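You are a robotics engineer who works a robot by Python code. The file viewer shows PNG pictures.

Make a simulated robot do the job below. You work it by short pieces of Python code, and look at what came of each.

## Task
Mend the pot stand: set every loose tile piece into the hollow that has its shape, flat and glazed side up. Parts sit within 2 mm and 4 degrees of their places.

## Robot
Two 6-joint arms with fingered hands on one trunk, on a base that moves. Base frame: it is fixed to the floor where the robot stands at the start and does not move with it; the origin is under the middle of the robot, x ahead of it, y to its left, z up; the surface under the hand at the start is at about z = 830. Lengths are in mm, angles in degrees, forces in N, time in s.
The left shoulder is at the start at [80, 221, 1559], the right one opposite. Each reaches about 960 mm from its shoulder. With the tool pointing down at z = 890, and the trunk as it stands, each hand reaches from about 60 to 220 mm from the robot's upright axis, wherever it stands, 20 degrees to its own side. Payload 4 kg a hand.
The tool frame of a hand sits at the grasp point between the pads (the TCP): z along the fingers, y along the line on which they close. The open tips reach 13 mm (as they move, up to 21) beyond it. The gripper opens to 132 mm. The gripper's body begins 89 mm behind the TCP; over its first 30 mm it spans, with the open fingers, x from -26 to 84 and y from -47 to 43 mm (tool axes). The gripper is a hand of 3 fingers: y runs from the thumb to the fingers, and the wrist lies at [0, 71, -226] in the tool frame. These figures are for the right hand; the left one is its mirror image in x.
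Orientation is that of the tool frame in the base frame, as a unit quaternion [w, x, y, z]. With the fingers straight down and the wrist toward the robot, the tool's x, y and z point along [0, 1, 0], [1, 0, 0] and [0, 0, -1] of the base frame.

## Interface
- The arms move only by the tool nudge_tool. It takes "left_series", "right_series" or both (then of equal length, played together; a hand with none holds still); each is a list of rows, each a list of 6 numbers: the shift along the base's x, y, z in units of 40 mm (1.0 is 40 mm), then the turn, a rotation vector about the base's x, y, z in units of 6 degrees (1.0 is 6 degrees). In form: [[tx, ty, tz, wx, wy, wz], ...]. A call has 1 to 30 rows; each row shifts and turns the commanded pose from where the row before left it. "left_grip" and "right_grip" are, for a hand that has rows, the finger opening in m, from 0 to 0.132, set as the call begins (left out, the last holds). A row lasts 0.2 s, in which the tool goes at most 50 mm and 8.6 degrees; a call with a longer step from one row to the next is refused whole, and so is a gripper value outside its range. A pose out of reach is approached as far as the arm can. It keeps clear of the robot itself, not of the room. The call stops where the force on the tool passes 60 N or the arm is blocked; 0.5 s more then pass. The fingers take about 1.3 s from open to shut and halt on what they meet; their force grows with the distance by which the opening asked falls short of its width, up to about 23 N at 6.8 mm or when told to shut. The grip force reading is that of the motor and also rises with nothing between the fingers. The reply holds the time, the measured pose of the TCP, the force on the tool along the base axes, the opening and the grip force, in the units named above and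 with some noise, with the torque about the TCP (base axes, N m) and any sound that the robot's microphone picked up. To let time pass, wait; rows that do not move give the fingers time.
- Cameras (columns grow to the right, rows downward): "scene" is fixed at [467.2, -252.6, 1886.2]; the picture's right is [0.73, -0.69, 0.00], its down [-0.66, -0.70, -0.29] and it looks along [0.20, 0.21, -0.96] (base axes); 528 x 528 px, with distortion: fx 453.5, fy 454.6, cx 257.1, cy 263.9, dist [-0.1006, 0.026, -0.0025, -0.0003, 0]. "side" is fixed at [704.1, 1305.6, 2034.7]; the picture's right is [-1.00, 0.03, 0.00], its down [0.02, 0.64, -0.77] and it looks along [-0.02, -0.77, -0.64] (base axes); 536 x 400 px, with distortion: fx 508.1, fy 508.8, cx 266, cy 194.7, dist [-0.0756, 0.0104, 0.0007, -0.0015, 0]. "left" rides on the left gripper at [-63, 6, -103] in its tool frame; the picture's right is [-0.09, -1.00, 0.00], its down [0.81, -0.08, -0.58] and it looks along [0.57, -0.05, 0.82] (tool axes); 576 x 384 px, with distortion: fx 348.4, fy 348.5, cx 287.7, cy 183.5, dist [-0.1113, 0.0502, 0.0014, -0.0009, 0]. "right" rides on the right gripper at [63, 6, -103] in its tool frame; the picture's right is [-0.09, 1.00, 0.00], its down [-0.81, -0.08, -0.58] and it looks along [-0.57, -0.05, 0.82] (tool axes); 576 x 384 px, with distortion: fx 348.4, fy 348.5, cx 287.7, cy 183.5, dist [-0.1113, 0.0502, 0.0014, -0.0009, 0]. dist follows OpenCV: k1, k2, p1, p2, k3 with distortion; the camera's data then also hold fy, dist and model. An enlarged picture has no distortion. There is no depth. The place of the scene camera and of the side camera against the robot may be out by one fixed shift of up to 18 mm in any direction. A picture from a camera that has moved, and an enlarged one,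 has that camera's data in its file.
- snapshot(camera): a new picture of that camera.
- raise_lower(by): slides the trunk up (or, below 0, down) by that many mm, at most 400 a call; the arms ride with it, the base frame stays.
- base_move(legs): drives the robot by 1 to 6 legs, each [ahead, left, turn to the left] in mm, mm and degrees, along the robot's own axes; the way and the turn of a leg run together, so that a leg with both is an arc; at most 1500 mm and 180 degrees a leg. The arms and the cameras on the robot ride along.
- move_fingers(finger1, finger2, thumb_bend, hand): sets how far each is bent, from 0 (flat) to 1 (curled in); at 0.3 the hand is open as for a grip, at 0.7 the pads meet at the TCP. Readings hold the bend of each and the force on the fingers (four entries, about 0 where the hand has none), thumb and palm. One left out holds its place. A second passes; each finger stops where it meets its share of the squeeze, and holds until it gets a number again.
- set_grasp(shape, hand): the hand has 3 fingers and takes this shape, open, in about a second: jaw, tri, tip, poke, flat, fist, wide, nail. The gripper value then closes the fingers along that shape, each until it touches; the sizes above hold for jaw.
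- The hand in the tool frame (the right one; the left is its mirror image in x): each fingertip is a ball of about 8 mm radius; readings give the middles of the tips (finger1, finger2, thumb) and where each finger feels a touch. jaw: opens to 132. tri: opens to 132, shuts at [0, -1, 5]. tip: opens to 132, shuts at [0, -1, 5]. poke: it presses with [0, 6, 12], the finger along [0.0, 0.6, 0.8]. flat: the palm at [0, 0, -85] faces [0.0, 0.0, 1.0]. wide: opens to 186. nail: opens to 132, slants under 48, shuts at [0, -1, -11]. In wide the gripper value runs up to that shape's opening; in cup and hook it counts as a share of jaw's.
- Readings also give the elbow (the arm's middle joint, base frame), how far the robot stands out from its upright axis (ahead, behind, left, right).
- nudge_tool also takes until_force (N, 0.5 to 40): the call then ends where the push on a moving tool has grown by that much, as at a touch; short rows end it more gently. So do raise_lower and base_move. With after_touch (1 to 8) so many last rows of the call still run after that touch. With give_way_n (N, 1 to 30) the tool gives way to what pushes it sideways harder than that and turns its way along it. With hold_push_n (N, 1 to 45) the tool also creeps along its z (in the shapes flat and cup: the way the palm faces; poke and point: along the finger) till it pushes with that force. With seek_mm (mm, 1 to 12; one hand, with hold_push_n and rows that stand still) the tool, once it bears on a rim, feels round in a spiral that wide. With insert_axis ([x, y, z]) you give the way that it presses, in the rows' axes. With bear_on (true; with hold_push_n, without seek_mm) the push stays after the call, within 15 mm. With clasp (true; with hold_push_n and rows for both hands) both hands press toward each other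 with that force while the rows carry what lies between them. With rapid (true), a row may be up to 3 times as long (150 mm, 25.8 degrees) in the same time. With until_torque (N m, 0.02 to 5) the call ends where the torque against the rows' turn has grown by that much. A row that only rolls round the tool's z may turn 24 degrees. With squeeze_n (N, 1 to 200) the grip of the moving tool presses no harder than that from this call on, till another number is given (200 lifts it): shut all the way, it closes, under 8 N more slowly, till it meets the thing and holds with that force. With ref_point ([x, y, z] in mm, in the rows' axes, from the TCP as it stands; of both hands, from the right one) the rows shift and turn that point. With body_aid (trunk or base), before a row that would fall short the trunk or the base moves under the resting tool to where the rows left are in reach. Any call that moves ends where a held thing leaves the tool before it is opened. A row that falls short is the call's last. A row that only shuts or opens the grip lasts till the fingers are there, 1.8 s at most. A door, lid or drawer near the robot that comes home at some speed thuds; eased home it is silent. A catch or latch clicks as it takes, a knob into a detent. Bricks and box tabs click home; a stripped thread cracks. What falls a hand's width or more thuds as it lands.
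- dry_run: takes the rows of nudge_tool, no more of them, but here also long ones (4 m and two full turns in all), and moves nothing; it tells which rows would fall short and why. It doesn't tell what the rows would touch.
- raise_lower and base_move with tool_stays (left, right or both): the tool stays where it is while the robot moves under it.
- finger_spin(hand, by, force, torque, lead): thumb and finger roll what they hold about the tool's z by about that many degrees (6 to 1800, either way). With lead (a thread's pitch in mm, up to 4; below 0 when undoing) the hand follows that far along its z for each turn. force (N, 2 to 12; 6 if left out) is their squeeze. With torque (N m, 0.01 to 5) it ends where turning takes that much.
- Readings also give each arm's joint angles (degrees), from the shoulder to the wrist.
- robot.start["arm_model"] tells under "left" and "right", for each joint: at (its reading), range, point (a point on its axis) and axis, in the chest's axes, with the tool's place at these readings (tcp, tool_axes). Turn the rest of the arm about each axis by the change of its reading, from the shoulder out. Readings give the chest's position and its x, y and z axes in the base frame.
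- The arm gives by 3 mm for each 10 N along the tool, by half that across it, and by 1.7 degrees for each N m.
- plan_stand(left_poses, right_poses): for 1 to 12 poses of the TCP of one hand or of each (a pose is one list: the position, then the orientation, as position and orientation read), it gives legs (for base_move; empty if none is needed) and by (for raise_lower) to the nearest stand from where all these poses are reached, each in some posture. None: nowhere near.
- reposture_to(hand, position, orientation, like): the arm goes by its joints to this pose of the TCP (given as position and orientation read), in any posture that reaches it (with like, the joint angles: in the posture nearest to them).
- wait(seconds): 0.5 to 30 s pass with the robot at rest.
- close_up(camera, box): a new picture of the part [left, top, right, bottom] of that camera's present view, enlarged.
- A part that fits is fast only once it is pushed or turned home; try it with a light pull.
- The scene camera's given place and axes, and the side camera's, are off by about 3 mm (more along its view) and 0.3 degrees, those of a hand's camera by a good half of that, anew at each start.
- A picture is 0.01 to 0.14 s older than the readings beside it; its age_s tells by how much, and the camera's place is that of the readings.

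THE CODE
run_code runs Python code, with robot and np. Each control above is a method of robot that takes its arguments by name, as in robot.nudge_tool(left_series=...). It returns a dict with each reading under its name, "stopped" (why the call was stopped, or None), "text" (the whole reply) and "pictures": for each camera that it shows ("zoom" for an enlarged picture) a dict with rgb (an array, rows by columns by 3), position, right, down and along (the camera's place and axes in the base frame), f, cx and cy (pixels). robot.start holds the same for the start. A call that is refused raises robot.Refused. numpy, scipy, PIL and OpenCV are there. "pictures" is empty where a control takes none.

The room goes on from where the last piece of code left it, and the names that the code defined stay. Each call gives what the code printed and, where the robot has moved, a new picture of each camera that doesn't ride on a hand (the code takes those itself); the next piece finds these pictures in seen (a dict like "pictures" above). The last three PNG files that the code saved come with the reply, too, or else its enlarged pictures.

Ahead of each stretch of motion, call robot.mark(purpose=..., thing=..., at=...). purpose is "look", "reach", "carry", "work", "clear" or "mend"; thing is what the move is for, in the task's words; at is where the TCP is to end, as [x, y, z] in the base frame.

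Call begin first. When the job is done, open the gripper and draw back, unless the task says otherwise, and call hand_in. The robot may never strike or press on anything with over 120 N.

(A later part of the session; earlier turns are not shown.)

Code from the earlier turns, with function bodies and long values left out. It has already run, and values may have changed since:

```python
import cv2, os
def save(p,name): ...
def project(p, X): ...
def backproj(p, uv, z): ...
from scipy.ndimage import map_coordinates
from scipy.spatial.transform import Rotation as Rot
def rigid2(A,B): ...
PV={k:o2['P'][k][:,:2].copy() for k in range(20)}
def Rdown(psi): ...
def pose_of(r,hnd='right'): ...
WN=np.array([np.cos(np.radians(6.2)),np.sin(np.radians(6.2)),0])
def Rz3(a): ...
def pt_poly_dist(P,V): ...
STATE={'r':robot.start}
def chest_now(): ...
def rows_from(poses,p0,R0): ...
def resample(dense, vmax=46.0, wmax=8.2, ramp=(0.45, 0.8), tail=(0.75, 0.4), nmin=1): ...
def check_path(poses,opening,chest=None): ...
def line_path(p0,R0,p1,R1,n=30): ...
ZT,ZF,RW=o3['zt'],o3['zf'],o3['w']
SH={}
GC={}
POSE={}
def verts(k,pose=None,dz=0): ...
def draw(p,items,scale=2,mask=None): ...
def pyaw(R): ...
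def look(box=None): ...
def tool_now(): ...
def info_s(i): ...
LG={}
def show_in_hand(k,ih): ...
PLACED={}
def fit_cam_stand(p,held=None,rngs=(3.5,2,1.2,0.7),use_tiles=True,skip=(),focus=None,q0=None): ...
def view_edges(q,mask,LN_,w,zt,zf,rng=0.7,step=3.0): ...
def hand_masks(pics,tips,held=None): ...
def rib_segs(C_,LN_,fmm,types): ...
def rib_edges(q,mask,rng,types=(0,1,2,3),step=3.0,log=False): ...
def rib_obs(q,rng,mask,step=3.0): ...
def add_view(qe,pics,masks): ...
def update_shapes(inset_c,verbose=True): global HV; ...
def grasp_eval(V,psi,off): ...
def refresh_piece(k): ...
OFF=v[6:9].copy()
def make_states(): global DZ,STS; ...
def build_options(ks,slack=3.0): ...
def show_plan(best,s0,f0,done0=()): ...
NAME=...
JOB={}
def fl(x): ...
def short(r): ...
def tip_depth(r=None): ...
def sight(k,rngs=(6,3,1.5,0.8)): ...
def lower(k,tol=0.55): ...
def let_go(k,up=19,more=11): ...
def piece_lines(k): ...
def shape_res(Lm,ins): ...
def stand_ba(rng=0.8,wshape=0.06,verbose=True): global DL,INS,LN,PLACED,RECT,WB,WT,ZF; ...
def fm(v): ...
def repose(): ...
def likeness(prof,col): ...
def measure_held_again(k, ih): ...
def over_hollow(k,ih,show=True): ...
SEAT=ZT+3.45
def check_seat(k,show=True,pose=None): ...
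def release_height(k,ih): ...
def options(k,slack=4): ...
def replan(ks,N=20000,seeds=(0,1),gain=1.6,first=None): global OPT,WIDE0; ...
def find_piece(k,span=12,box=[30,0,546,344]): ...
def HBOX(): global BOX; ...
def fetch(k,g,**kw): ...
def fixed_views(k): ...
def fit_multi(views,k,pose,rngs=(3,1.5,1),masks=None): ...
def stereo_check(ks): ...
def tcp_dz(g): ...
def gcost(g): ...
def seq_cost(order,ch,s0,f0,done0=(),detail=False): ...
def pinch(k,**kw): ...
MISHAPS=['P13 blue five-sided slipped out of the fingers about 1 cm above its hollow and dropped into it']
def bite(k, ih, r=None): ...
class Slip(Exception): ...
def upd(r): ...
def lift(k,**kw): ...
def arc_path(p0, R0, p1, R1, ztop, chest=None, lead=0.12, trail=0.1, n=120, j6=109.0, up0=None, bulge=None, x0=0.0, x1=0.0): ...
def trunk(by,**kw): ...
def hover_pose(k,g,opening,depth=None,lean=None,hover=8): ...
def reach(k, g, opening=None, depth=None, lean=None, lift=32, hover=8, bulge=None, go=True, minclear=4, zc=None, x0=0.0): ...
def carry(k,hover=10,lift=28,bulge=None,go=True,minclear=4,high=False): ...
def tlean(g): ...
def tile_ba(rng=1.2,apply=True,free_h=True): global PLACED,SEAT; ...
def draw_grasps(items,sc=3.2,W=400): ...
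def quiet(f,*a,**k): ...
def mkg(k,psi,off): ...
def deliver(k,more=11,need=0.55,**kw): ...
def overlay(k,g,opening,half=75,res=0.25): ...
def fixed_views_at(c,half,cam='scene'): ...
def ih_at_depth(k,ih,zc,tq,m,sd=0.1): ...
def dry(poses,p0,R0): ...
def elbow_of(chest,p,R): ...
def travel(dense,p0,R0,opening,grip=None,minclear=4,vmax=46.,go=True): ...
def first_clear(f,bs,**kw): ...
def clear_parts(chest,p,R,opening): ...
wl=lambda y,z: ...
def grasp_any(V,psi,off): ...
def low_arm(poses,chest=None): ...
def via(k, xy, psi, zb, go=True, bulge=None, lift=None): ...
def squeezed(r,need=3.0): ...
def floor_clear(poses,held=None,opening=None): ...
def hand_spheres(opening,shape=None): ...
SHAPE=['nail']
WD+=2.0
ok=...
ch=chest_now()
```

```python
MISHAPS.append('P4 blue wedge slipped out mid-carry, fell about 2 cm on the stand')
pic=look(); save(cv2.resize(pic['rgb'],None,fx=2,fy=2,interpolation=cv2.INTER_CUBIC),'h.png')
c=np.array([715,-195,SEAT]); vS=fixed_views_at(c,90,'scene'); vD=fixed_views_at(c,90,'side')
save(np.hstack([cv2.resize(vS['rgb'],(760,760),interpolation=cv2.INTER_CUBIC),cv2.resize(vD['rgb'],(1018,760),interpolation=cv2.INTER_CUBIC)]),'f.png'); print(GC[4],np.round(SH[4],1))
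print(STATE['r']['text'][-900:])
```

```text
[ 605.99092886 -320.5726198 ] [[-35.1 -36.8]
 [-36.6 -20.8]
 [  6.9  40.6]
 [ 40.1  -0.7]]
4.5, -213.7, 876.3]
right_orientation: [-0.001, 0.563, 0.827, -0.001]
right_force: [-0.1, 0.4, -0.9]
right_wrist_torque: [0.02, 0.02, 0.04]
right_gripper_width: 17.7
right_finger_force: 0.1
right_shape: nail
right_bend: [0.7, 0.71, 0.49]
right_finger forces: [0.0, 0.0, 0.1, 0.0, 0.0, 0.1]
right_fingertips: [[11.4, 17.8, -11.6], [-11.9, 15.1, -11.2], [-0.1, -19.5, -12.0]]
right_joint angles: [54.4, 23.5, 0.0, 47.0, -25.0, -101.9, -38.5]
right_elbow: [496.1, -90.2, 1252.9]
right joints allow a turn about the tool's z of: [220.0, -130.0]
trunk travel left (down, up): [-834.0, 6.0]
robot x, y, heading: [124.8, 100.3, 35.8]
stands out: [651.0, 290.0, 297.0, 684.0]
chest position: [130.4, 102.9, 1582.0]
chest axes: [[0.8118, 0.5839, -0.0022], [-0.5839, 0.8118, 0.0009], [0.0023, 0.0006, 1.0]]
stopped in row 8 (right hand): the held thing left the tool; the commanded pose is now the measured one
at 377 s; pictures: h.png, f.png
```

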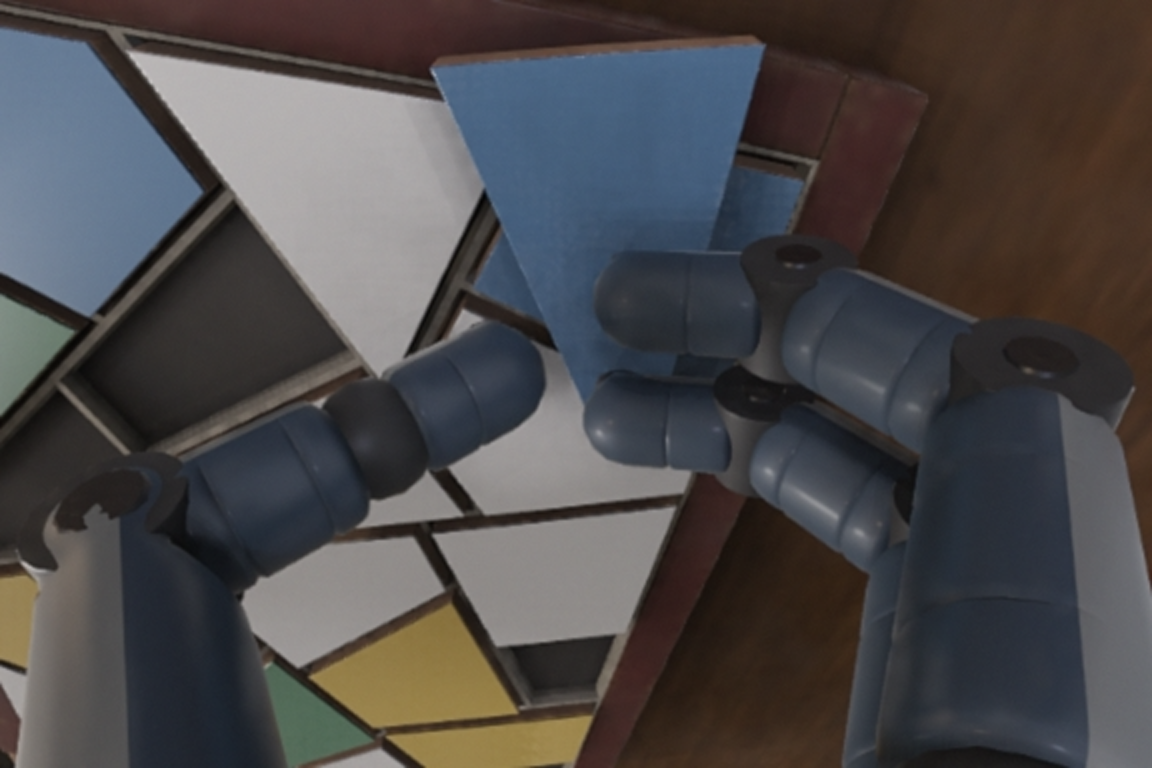

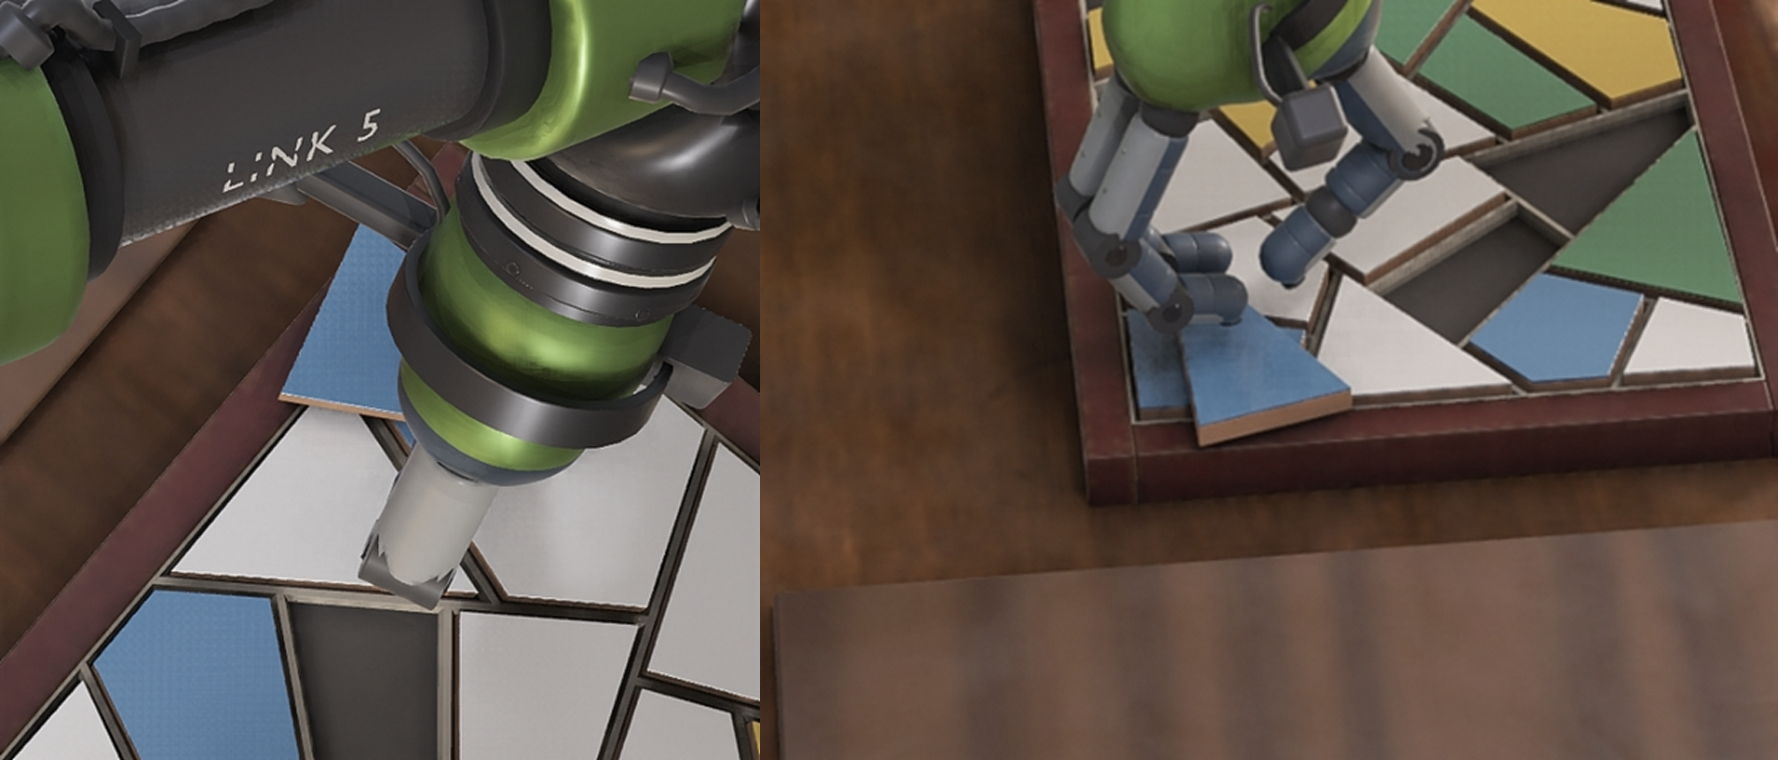

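```python
r_=STATE['r']; r_['right_fingertips']=[[11.6,9,-11.3],[-11.8,8,-11.2],[0,-12,-12]]
pic=look(); qe,inf,mask=fit_cam_stand(pic,None,focus=np.array([715,-200])); print(inf['good'],inf['ribs'],inf['tiles'],inf['med'],inf['v'])
A=backproj(qe,np.array([435,68])/2,SEAT+9).ravel(); B=backproj(qe,np.array([765,45])/2,SEAT+9).ravel(); print(A,B,np.linalg.norm(A-B),np.linalg.norm(SH[4][2]-SH[4][3]))
best=None
for pr in ((2,3),(3,2)):
    th,t,e=rigid2(SH[4][list(pr)],np.array([A[:2],B[:2]])); ps0=(np.r_[t,SEAT+9],Rz3(np.degrees(th)))
    ps,cnt=fit_multi([vS,vD,qe],4,ps0,rngs=(2.5,1.5,1),masks=[None,None,mask]); n=sum(map(sum,cnt))
    print(np.round(ps[0],1),np.round(np.degrees(Rot.from_matrix(ps[1]).as_rotvec()),1),cnt,np.round(verts(4,ps)[:,2]-SEAT,1))
    if best is None or n>best[0]: best=(n,ps)
ps=best[1]; PS4=(np.r_[ps[0][:2],SEAT+9],Rz3(pyaw(ps[1]))); POSE[4]=PS4; PV[4]=verts(4)[:,:2]
psi0=LG[4]['psi']+pyaw(PS4[1]); print('psi',psi0)
for off in (-3,-1,1):
    g=mkg(4,round(psi0),off)
    for t in g['tips']: print('   ',np.round(t,1),[(j,round(pt_poly_dist(t,verts(j,PLACED[j])[:,:2]),1)) for j in PLACED if pt_poly_dist(t,verts(j,PLACED[j])[:,:2])<8])
save(draw(qe,[(verts(4,PS4),(255,0,0))],2,mask),'h.png')
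```

```text
299 168 311 0.208 [-1.48  0.63  0.25  0.09  0.03  0.06]
[ 691.37326989 -179.84610391  863.13685183] [ 739.89712333 -161.78849084  863.13685183] 51.77491422827137 52.938612671317166
[ 726.4 -199.4  862.9] [ 1.  -0.3 71.3] [[0, 18, 25, 4], [0, 24, 25, 27], [0, 7, 25, 15]] [7.9 8.1 9.3 9.3]
[ 704.1 -142.2  863.1] [  -0.    -0.  -108.3] [] [9. 9. 9. 9.]
psi 381.7436774707265
grasp 382 -3 [-15. -15. -14.] w 35.9 dy 6.4 margin 19.7
    [ 749.7 -180.2] [(5, 2.7)]
    [ 752.7 -204.9] [(5, -9.1)]
    [ 703. -212.] [(9, 2.5), (5, 4.2)]
grasp 382 -1 [-15. -15. -14.] w 37.0 dy 6.4 margin 17.6
    [ 749.4 -178.2] [(5, 4.8)]
    [ 752.5 -202.8] [(5, -9.1)]
    [ 701.8 -210.4] [(9, 1.0), (5, 5.7)]
grasp 382 1 [-15. -15. -14.] w 38.0 dy 6.4 margin 15.5
    [ 749.2 -176.1] [(5, 6.9)]
    [ 752.2 -200.8] [(5, -9.2)]
    [ 700.6 -208.7] [(9, -0.5), (5, 7.3)]
at 377 s; pictures: h.png
```

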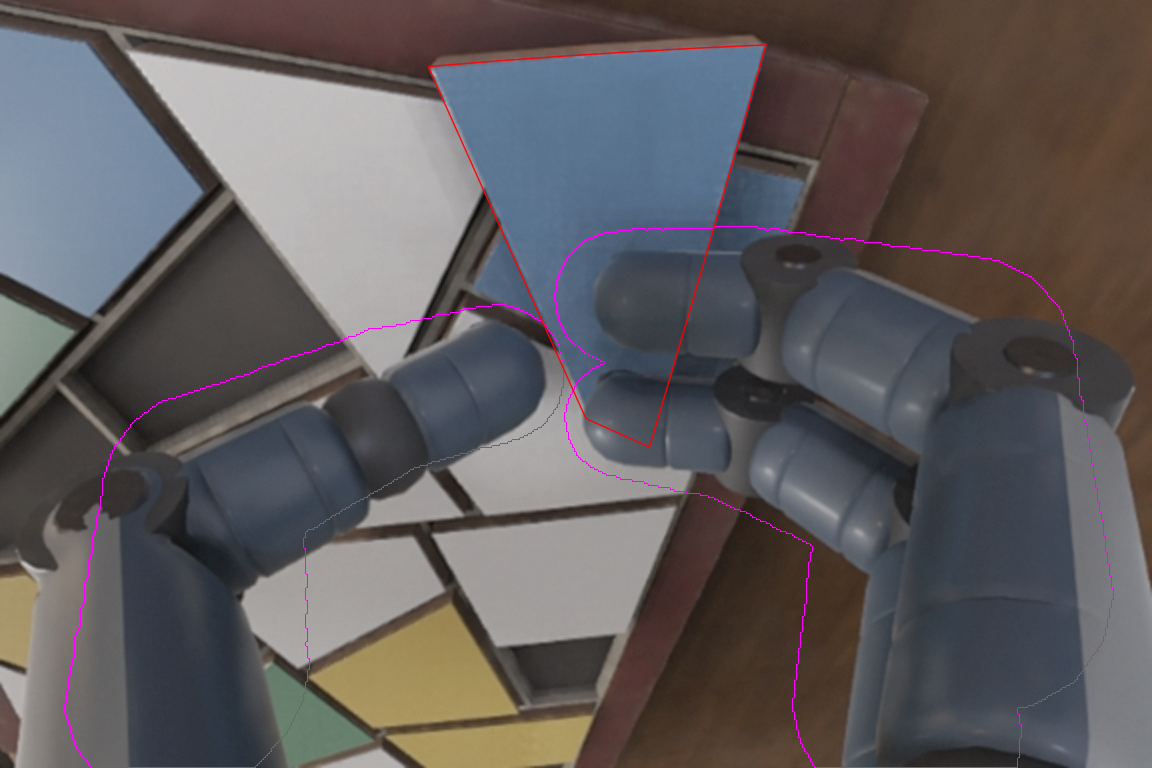

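```python
g=mkg(4,22,-1.5); opening=47; pg,Rg,depth=hover_pose(4,g,opening,-1.2,None); JOB.update(k=4,opening=opening,lean=None)
p0,R0=tool_now(); p1=pg+OFF+[0,0,17]; print(np.round(p0,1),np.round(p1,1))
robot.mark(purpose='mend',thing=NAME[4],at=fl(pg+OFF))
poses=resample(line_path(p0,R0,p1,Rg),vmax=9,wmax=3); rows=rows_from(poses,p0,R0)+[[0.]*6]; t=robot.dry_run(right_series=rows)['text']; print(len(rows),t[:40]); assert t.startswith('every')
r=upd(robot.nudge_tool(right_series=rows,right_grip=opening/1000)); short(r)
ok=sight(4,rngs=(4,2,1.2,0.8)); print(ok)
```

```text
grasp 22 -1.5 [-15. -15. -14.] w 36.7 dy 6.4 margin 18.1
[ 725.4 -213.6  875.8] [ 727.8 -200.9  870.7]
4 every row is in reach
right fingertips a
 t 378.2  p [ 726.5 -200.6  870.9] yaw 21.6 [0.2 0. ] F [0.2, -0.1, 1.0] w 46.8 ff [0.0, 0.0, 0.1] tips [[11.7, 32.2, -9.8], [-11.6, 30.9, -10.1], [0.4, -32.5, -12.1]]  [] chest z 1582.0
 piece moved by [ 1.  -2.1 -2.3] 0.3 {'n': 124, 'nall': 124, 'rms': 0.065, 'edges': [7, 27, 50, 40]}
True
at 378 s; pictures: scene, side, sight.png
```

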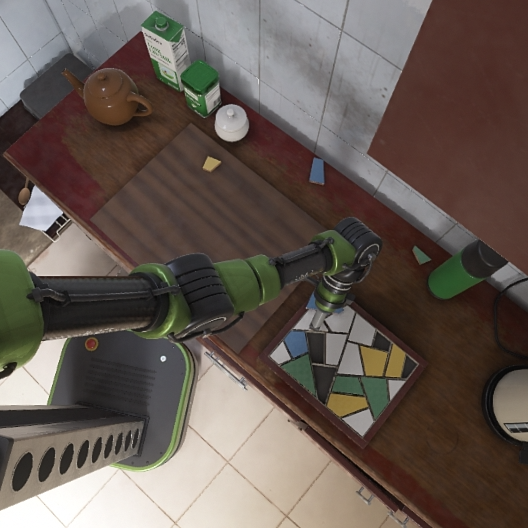

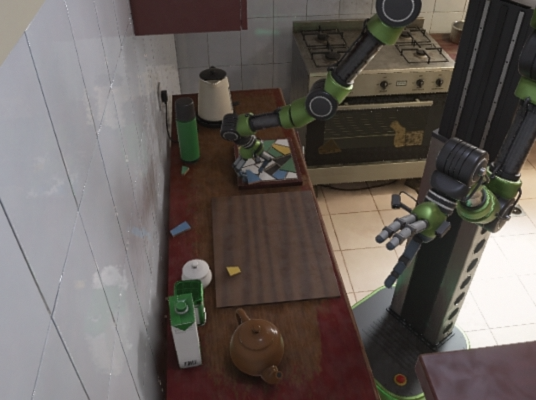

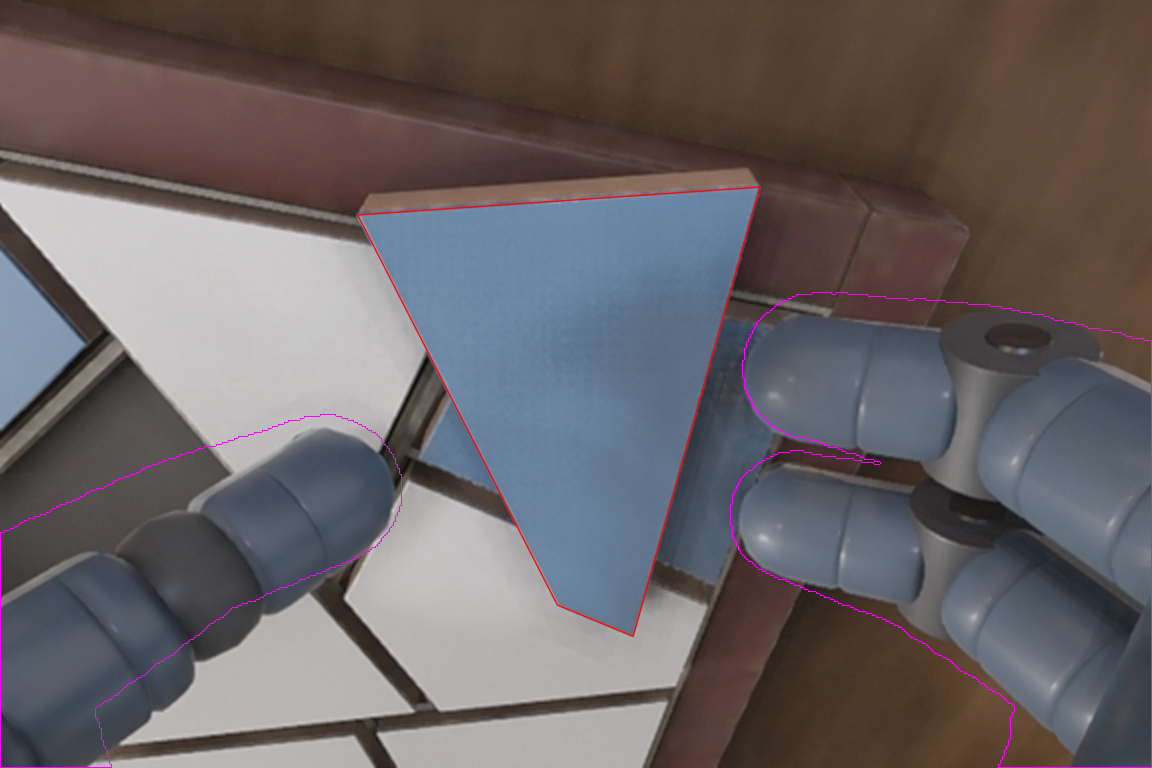

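```python
ok=pinch(4,shift=Rdown(22)[:,1]*1.2); print(ok)
if ok: ok=lift(4,dz=11); print('lift',ok)
if ok:
    try: deliver(4,more=8,lift=16,hover=10)
    except AssertionError as e: print('ASSERT',e)
```

```text
down [  3.2  -1.6 -18.1]
 t 380.5 STOP stopped in row 9 (right hand): the force on the tool changed by as muc p [ 730.5 -203.5  853.8] yaw 22.3 [-0.2 -0.1] F [0.9, -0.3, 2.0] w 47.5 ff [0.0, 0.0, 1.1] tips [[12.4, 32.0, -10.1], [-11.6, 30.9, -10.1], [0.4, -32.5, -12.1]] [None, None, [3.2, -33.1, -0.7]] [] chest z 1582.0
 t 382.6  p [ 731.2 -202.7  853.8] yaw 22.2 [-0.2 -0.1] F [-1.4, -1.9, 2.8] w 32.7 ff [1.7, 1.6, 6.7] tips [[11.6, 24.5, -11.2], [-11.5, 18.9, -11.0], [-0.3, -26.5, -11.1]] [[12.9, 19.2, -10.6], [-9.6, 12.3, -11.5], [0.3, -23.2, -7.0]] [] chest z 1583.0
 t 383.6  p [ 731.4 -202.2  854. ] yaw 22.2 [-0.2 -0.1] F [-1.2, -1.7, 1.3] w 32.7 ff [1.5, 1.6, 6.0] tips [[11.6, 24.5, -11.2], [-11.5, 18.9, -11.0], [-0.3, -26.5, -11.1]] [[12.8, 19.1, -11.3], [-10.0, 12.6, -10.9], [0.3, -23.1, -6.8]] [] chest z 1583.0
 t 384.6  p [ 731.4 -202.2  854. ] yaw 22.2 [-0.2 -0.1] F [-1.8, -0.8, 0.4] w 32.7 ff [1.5, 1.7, 5.9] tips [[11.6, 24.5, -11.2], [-11.5, 18.9, -11.0], [-0.3, -26.5, -11.1]] [[13.6, 19.6, -10.0], [-9.9, 12.7, -11.1], [-0.2, -22.8, -6.8]] [] chest z 1583.0
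grasp point in tool [  1.64  -2.8  -10.5 ] turn [-0.3   0.34 -0.39]
   {'n': 105, 'nall': 105, 'rms': 0.055, 'edges': [7, 25, 50, 23]} grip force 4.7
True
 bite at the pinch [0.5 0.5 0.7]
 t 385.5  p [ 731.4 -202.8  862.4] yaw 22.3 [-0.2 -0.3] F [0.5, 0.9, -0.7] w 32.5 ff [1.6, 1.3, 2.6] tips [[11.6, 24.5, -11.2], [-11.5, 18.9, -11.0], [-0.3, -26.5, -11.1]] [[12.7, 17.8, -11.2], [-10.0, 12.8, -10.9], [1.9, -20.1, -9.8]] [] chest z 1581.4
grasp point in tool [ 1.66 -2.71 -9.97] turn [-0.51  1.21 -0.5 ]
   {'n': 106, 'nall': 106, 'rms': 0.057, 'edges': [7, 26, 50, 23]}
 bite [0.8 1.2 1.3]
lift True
 path {'n': 11, 'unreach': 0, 'margins': array([ 26.,  86.,  40., 141.,   6., 138.]), 'clear': np.float64(144.4), 'tilt': np.float64(1.7)} heights [11, 12, 12, 12, 12, 12, 12, 12, 11, 10, 5]
 t 388.4  p [ 605.5 -325.7  861.2] yaw -49.4 [-0.7  1.1] F [0.8, -0.1, -0.4] w 32.5 ff [1.7, 1.5, 3.2] tips [[11.6, 24.5, -11.2], [-11.5, 18.9, -11.0], [-0.3, -26.5, -11.1]] [[13.4, 18.7, -11.2], [-9.8, 13.1, -10.9], [2.1, -20.0, -11.2]] [] chest z 1582.2
   in hand [  1.7  -2.7 -10.2] 105 105 0.067 | stand 161 86 128 0.138 [-0.69  2.18  1.25] | over hollow [ 0.59  1.2  12.  ] [-0.5 -0.1  0.4] gaps [2.5 1.2 0.3 2. ]
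 release at 4.3 [4.0, 3.9, 4.3]
 t 389.3  p [ 603.7 -326.9  856.3] yaw -50.0 [-0.2  1.6] F [0.9, 1.1, -0.4] w 32.5 ff [1.8, 1.4, 3.2] tips [[11.6, 24.5, -11.2], [-11.5, 18.9, -11.0], [-0.3, -26.5, -11.1]] [[13.2, 18.6, -10.3], [-10.1, 12.6, -10.9], [1.6, -19.5, -11.1]] [] chest z 1582.2
   in hand [  1.8  -2.7 -10.3] 105 105 0.072 | stand 155 82 119 0.112 [-0.27  1.9   1.  ] | over hollow [-0.11 -0.19  6.53] [-0.3  0.2 -0. ] gaps [1.5 1.7 1.9 1.5]
 t 390.3  p [ 603.9 -325.3  854. ] yaw -50.0 [-0.2  1.6] F [-0.4, 0.0, -0.9] w 32.5 ff [1.8, 1.4, 3.0] tips [[11.6, 24.5, -11.2], [-11.5, 18.9, -11.0], [-0.3, -26.5, -11.1]] [[13.1, 19.2, -11.1], [-9.0, 12.8, -10.6], [2.1, -19.8, -11.1]] [] chest z 1582.2
   in hand [  1.8  -2.7 -10.3] 105 105 0.061 | stand 156 83 120 0.107 [-1.2   2.14  1.42] | over hollow [-0.6  -0.07  4.44] [-0.2  0.  -0. ] gaps [1.  1.2 2.2 1.8]
least gap 1.04
 t 392.4  p [ 603.9 -325.6  873.8] yaw -50.0 [-0.2  1.6] F [-0.4, 0.4, 0.4] w 43.6 ff [0.0, 0.0, 0.1] tips [[11.7, 30.1, -10.4], [-12.2, 30.2, -10.8], [-0.7, -31.4, -11.3]]  [] chest z 1582.2
  stand 213 115 188 0.127 | free fit corner heights [-0.5 -0.6 -0.7 -0.1] {'n': 108, 'nall': 108, 'rms': 0.045, 'edges': [7, 36, 25, 40]}
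  flat fit [0.1  0.04] -0.54 gaps [1.44 1.35 1.29 1.31] 108 108 0.107 SEATED
at 392 s; pictures: scene, side, held.png, over.png, seat.png
```

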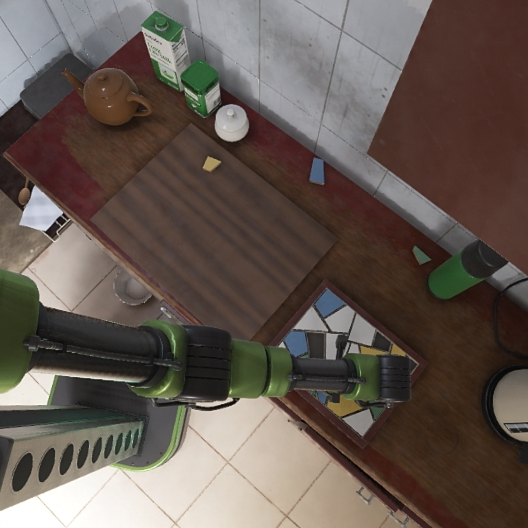

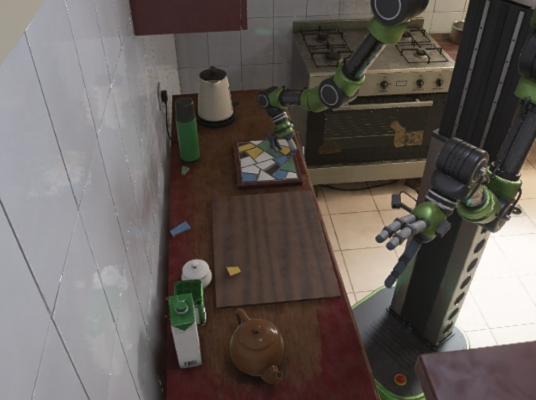

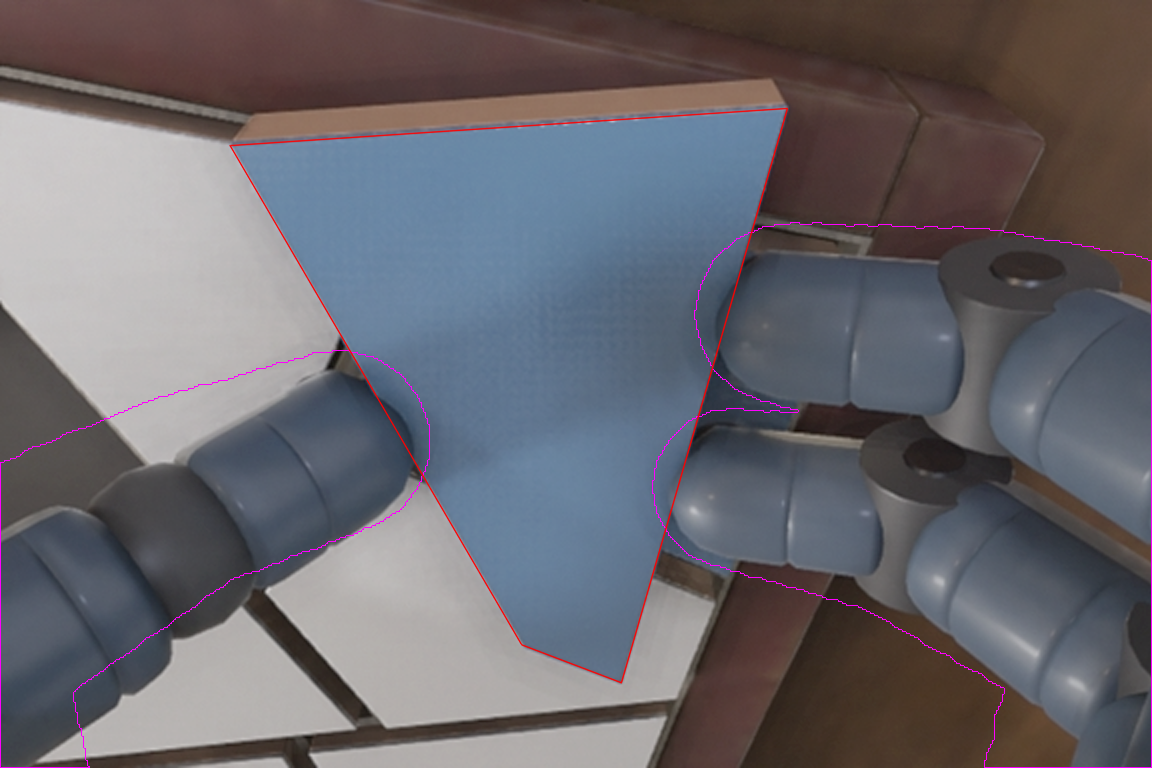

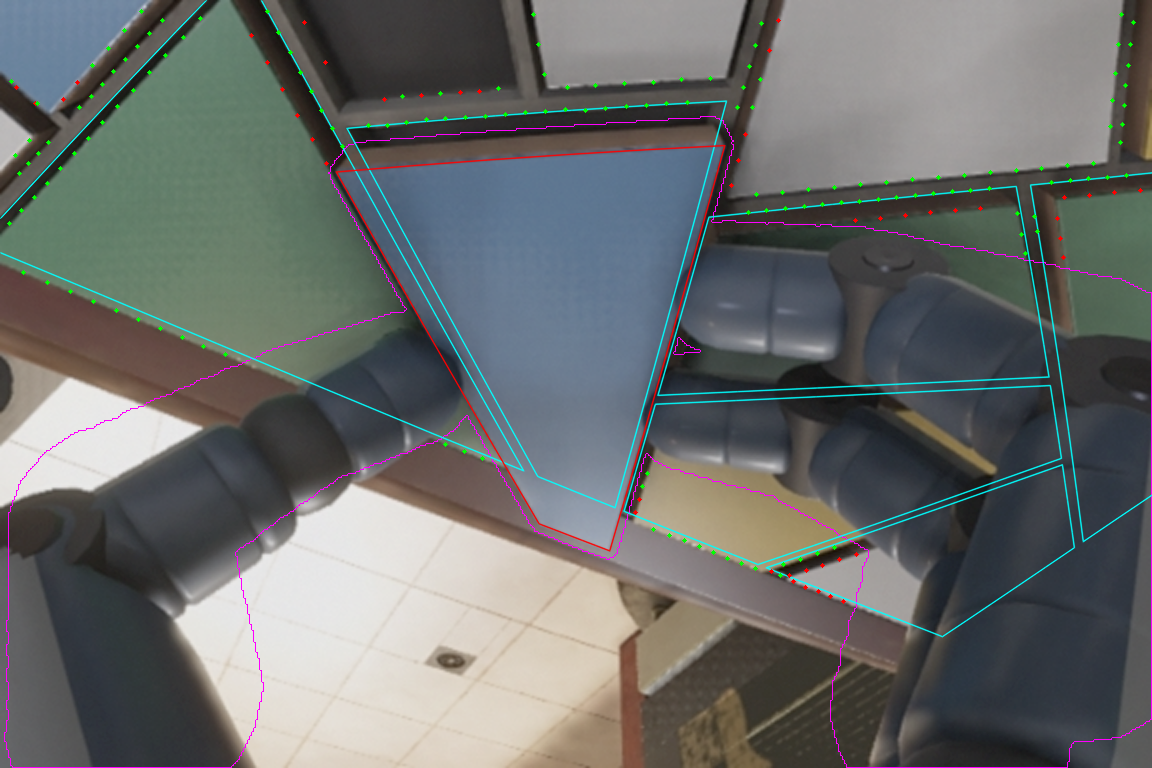

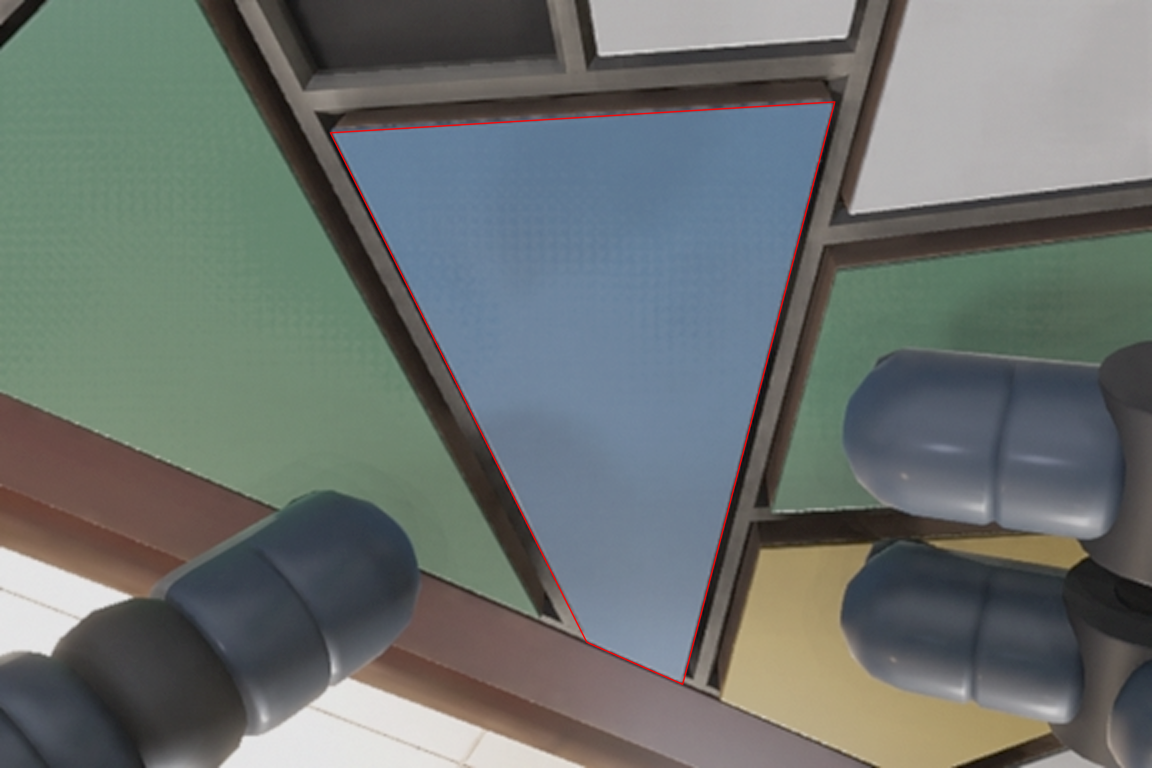

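```python
SHAPE[0]='jaw'; ch=chest_now(); wd=np.cross(WN,[0,0,1.])   # turning about wd tips the top of the hand away from the wall?
print(Rot.from_rotvec(np.radians(wd*2)).apply([0,0,100.])@WN)
for psi in (130,133,136):
    for off in (4,7):
        g=mkg(3,psi,off)
        for a in (0,1.5):
            lean=tlean(g)+wd*a; pg,Rg,_=hover_pose(3,g,46,14.5,lean); c2=(ch[0]+[0,0,1385-ch[0][2]],ch[1])
            T=np.array([[12,31,15],[-12,31,15],[0,-31,15]])@Rg.T; print('   lean',a,'tip heights',np.round(T[:,2]-T[:,2].min(),1),clear_parts(c2,pg+OFF,Rg,46))
```

```text
-3.489949670250097
grasp 130 4 [-5. -5. -6.] w 32.7 dy 2.3 margin 12.2
   lean 0 tip heights [0.9 0.9 0. ] (array([  23.,   42.,   43.,  -37.,  -70., -109.]), [(4, (-38, 0, -112, 12), -2.0, 'wall'), (0, (0, -15, -110, 33), 0.2, 'wall'), (7, (0, -28, -135, 18), 7.8, 'wall'), (18, (0, -40, -40, 10), 9.8, 'wall')])
   lean 1.5 tip heights [0.  0.5 0.3] (array([  23.,   41.,   46.,  -37.,  -69., -109.]), [(4, (-38, 0, -112, 12), 1.0, 'wall'), (0, (0, -15, -110, 33), 3.2, 'wall'), (18, (0, -40, -40, 10), 11.0, 'wall'), (7, (0, -28, -135, 18), 11.5, 'wall')])
grasp 130 7 [-5. -5. -6.] w 33.3 dy 2.3 margin 9.2
   lean 0 tip heights [0.9 0.9 0. ] (array([  24.,   42.,   45.,  -37.,  -70., -110.]), [(4, (-38, 0, -112, 12), 0.5, 'wall'), (0, (0, -15, -110, 33), 2.7, 'wall'), (7, (0, -28, -135, 18), 10.3, 'wall'), (18, (0, -40, -40, 10), 12.3, 'wall')])
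   lean 1.5 tip heights [0.  0.5 0.3] (array([  23.,   40.,   47.,  -37.,  -70., -110.]), [(4, (-38, 0, -112, 12), 3.5, 'wall'), (0, (0, -15, -110, 33), 5.7, 'wall'), (18, (0, -40, -40, 10), 13.5, 'wall'), (7, (0, -28, -135, 18), 14.0, 'wall')])
grasp 133 4 [-8. -8. -3.] w 32.8 dy 3.6 margin 10.8
   lean 0 tip heights [0.9 0.9 0. ] (array([  24.,   41.,   45.,  -36.,  -68., -113.]), [(4, (-38, 0, -112, 12), -0.9, 'wall'), (0, (0, -15, -110, 33), -0.4, 'wall'), (7, (0, -28, -135, 18), 6.6, 'wall'), (18, (0, -40, -40, 10), 8.2, 'wall')])
   lean 1.5 tip heights [0.  0.5 0.4] (array([  23.,   40.,   48.,  -36.,  -68., -112.]), [(4, (-38, 0, -112, 12), 2.2, 'wall'), (0, (0, -15, -110, 33), 2.6, 'wall'), (18, (0, -40, -40, 10), 9.3, 'wall'), (7, (0, -28, -135, 18), 10.2, 'wall')])
grasp 133 7 [-8. -8. -3.] w 33.4 dy 3.6 margin 7.8
   lean 0 tip heights [0.9 0.9 0. ] (array([  24.,   41.,   46.,  -36.,  -69., -113.]), [(4, (-38, 0, -112, 12), 1.6, 'wall'), (0, (0, -15, -110, 33), 2.1, 'wall'), (7, (0, -28, -135, 18), 9.1, 'wall'), (18, (0, -40, -40, 10), 10.7, 'wall')])
   lean 1.5 tip heights [0.  0.5 0.4] (array([  24.,   39.,   49.,  -36.,  -68., -113.]), [(4, (-38, 0, -112, 12), 4.7, 'wall'), (0, (0, -15, -110, 33), 5.1, 'wall'), (18, (0, -40, -40, 10), 11.8, 'wall'), (7, (0, -28, -135, 18), 12.8, 'wall')])
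grasp 136 4 [-11. -11.   0.] w 33.0 dy 4.9 margin 9.4
   lean 0 tip heights [0.9 0.9 0. ] (array([  24.,   41.,   46.,  -35.,  -67., -116.]), [(0, (0, -15, -110, 33), -1.0, 'wall'), (4, (-38, 0, -112, 12), 0.4, 'wall'), (7, (0, -28, -135, 18), 5.4, 'wall'), (18, (0, -40, -40, 10), 6.6, 'wall')])
   lean 1.5 tip heights [0.  0.5 0.4] (array([  24.,   39.,   49.,  -35.,  -67., -115.]), [(0, (0, -15, -110, 33), 2.0, 'wall'), (4, (-38, 0, -112, 12), 3.4, 'wall'), (18, (0, -40, -40, 10), 7.8, 'wall'), (7, (0, -28, -135, 18), 9.1, 'wall')])
grasp 136 7 [-11. -11.   0.] w 33.6 dy 4.9 margin 6.4
   lean 0 tip heights [0.9 0.9 0. ] (array([  24.,   40.,   48.,  -35.,  -67., -116.]), [(0, (0, -15, -110, 33), 1.5, 'wall'), (4, (-38, 0, -112, 12), 2.9, 'wall'), (7, (0, -28, -135, 18), 7.9, 'wall'), (18, (0, -40, -40, 10), 9.1, 'wall')])
   lean 1.5 tip heights [0.  0.5 0.4] (array([  24.,   38.,   50.,  -35.,  -67., -116.]), [(0, (0, -15, -110, 33), 4.5, 'wall'), (4, (-38, 0, -112, 12), 6.0, 'wall'), (18, (0, -40, -40, 10), 10.3, 'wall'), (7, (0, -28, -135, 18), 11.6, 'wall')])
at 392 s; pictures: none, as the robot has not moved
```

```python
c=POSE[3][0]+[20,0,0]; vS=fixed_views_at(c,70,'scene'); vD=fixed_views_at(c,70,'side')
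ims=[]
for v in (vS,vD):
    ys=np.array([-20,120.]); items=[(verts(3),(255,0,0))]
    for d,col in ((0,(0,255,255)),):
        items.append((np.array([[(WD+d-y*WN[1])/WN[0],y,829.1] for y in ys]),col))
    img=v['rgb'].astype(np.float32); out=[]
    for y in (0,30,60,90):
        ds=np.arange(-8,8,0.1); X=np.array([[(WD+d-y*WN[1])/WN[0],y,829.1] for d in ds]); uv=project(v,X)
        pr=np.stack([map_coordinates(img[...,ch_],[uv[:,1],uv[:,0]],order=1) for ch_ in range(3)],1); lk=pr[:,2]+pr[:,1]-pr[:,0]; g_=lk[10:]-lk[:-10]; out.append(round(float(ds[5:-5][g_.argmax()]),1))
    print('wall foot against the model',out); im=draw(v,items,2); ims.append(cv2.resize(im,(int(760*im.shape[1]/im.shape[0]),760),interpolation=cv2.INTER_AREA))
save(np.hstack(ims),'f.png'); print('piece middle to wall',WD-POSE[3][0]@WN)
```

```text
wall foot against the model [-0.8, -0.8, -0.8, -0.8]
wall foot against the model [-1.8, -2.3, -2.2, 4.7]
piece middle to wall 40.55192497098858
at 392 s; pictures: f.png
```

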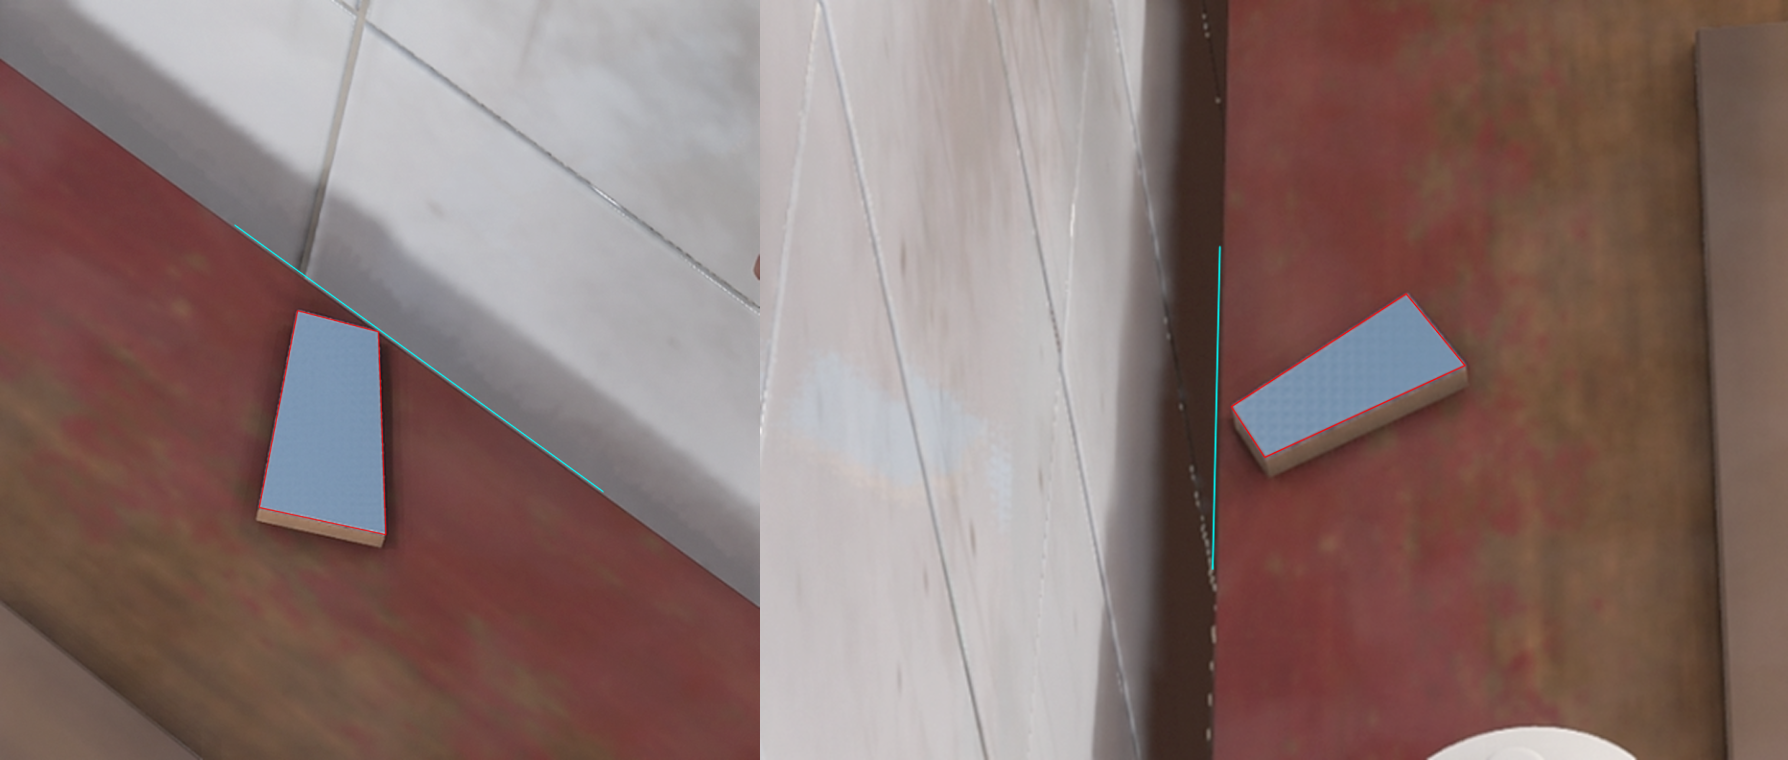

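```python
WD-=1.5
def reach(k,g,opening=None,depth=None,lean=None,lift=32,hover=8,bulge=None,go=True,minclear=4,zc=None,x0=0.,back=0.):
    opening=opening or round(g['width']+abs(g['dy'])+11); pg,Rg,depth=hover_pose(k,g,opening,depth,lean)
    dz=0 if zc is None else STATE['r']['chest position'][2]-zc; assert dz>=0
    JOB.update(k=k,opening=opening,lean=lean); p0,R0=tool_now(); p1=pg+OFF+[0,0,9+hover]-WN*back
    ztop=max(p0[2]-x0,p1[2],ZT+3.5+lift+max(depth,tip_depth())-10)
    if dz>30: p1[2]+=5; p1x=p1+[0,0,dz]; x1=p1x[2]-ztop
    else: p1x=p1+[0,0,dz]; x1=dz
    if dz:
        ch=chest_now(); c2=(ch[0]-[0,0,dz],ch[1]); print(' low end',check_path([(p1,Rg)],opening,c2),check_path([(pg+OFF,Rg)],opening,c2))
    if go: robot.mark(purpose='reach',thing=NAME[k],at=fl(pg+OFF))
    r=travel(arc_path(p0,R0,p1x,Rg,ztop,bulge=bulge,x0=x0,x1=x1),p0,R0,opening,grip=opening,go=go,minclear=minclear)
    if dz and go: r=trunk(-dz)
    return r
g=mkg(3,130,8); ya=Rdown(130)[:,1]; a=3.3*np.sign(-Rot.from_rotvec(np.radians(ya)).apply([0,0,100.])@WN); LEAN3=tlean(g)*1.2+ya*a
pg,Rg,_=hover_pose(3,g,46,14.5,LEAN3); ch=chest_now(); c2=(ch[0]+[0,0,1385-ch[0][2]],ch[1])
T=np.array([[12,31,15],[-12,31,15],[0,-31,15]])@Rg.T; print('tip heights',np.round(T[:,2]-T[:,2].min(),1),clear_parts(c2,pg,Rg,46))
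p,R=pose_of(STATE['r']); robot.mark(purpose='clear',thing=NAME[4],at=fl(p+[0,0,15]))
r=upd(robot.nudge_tool(right_series=[[0,0,0.2,0,0,0],[0,0,0.175,0,0,0]])); short(r)
robot.mark(purpose='reach',thing=NAME[3],at=fl(pg+OFF)); r=upd(robot.set_grasp(shape='jaw',hand='right')); short(r)
try:
    b=first_clear(lambda **kw:reach(3,g,opening=46,lean=LEAN3,zc=1385,back=6,minclear=7,**kw),[(0,0),(-20,20),(-40,40),(-70,70)]); print(b)
    reach(3,g,opening=46,lean=LEAN3,zc=1385,back=6,bulge=b,minclear=7); ok=sight(3); print(ok)
    p,R=pose_of(STATE['r']); zs=fixed_views_at(p+[0,0,90],130,'side'); wl=lambda y,z:np.r_[(WD-y*WN[1])/WN[0],y,z]
    save(draw(zs,[(np.array([wl(p[1]+10,830),wl(p[1]+10,1010),wl(p[1]-20,1010),wl(p[1]-20,830)]),(255,0,0))],3),'wall.png')
except AssertionError as e: print('ASSERT',e)
```

```text
grasp 130 8 [-5. -5. -6.] w 33.5 dy 2.3 margin 8.2
tip heights [0.3 1.7 0. ] (array([  24.,   38.,   51.,  -35.,  -69., -110.]), [(4, (-38, 0, -112, 12), 6.5, 'wall'), (0, (0, -15, -110, 33), 8.6, 'wall'), (18, (0, -40, -40, 10), 15.0, 'wall'), (17, (0, -35, -12, 9), 17.2, 'wall')])
 t 393.1  p [ 604.4 -325.5  886.9] yaw -50.0 [-0.2  1.6] F [-0.7, -0.3, 0.9] w 43.6 ff [0.0, 0.0, 0.0] tips [[11.7, 30.1, -10.4], [-12.2, 30.2, -10.8], [-0.7, -31.4, -11.3]]  [] chest z 1582.2
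 t 394.0  p [ 604.4 -325.7  886.9] yaw -50.0 [-0.2  1.6] F [0.4, -1.0, -0.6] w 127.9 ff [0.0, 0.1, 0.0] tips [[12.4, 69.4, 6.3], [-11.4, 71.0, 5.8], [-0.9, -73.9, 3.6]]  [] chest z 1582.2
(0, 0)
 low end {'n': 1, 'unreach': 0, 'margins': array([ 83.,  87.,  55., 130.,  42.,  59.]), 'clear': np.float64(11.3), 'tilt': np.float64(3.4)} {'n': 1, 'unreach': 0, 'margins': array([ 83.,  86.,  48., 129.,  46.,  62.]), 'clear': np.float64(5.3), 'tilt': np.float64(3.4)}
 path {'n': 26, 'unreach': 0, 'margins': array([ 26.,  71.,  55., 124.,   2.,  59.]), 'clear': np.float64(11.3), 'tilt': np.float64(17.6)} heights [9, 4, 8, 14, 20, 26, 33, 40, 64, 71, 79, 88, 96, 105, 115, 132, 139, 146, 154, 161, 168, 176, 184, 199, 205, 208]
 t 399.9  p [ 957.8   42.6 1065.3] yaw 129.8 [ 2.7 -1.3] F [1.1, -0.1, 0.0] w 46.3 ff [0.1, 0.1, 0.0] tips [[12.1, 31.5, 5.2], [-12.7, 31.0, 5.1], [0.0, -31.1, 4.1]]  [] chest z 1580.8
 t 402.7  p [958.3  43.8 868.6] yaw 129.8 [ 2.7 -1.3] F [0.3, 0.3, -0.4] w 46.3 ff [0.0, 0.0, 0.0] tips [[12.1, 31.5, 5.2], [-12.7, 31.0, 5.1], [0.0, -31.1, 4.1]]  [] chest z 1386.6
 piece moved by [0.5 1.5 0.1] -0.1 {'n': 111, 'nall': 111, 'rms': 0.061, 'edges': [11, 32, 36, 32]}
True
at 403 s; pictures: scene, side, sight.png, wall.png
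```

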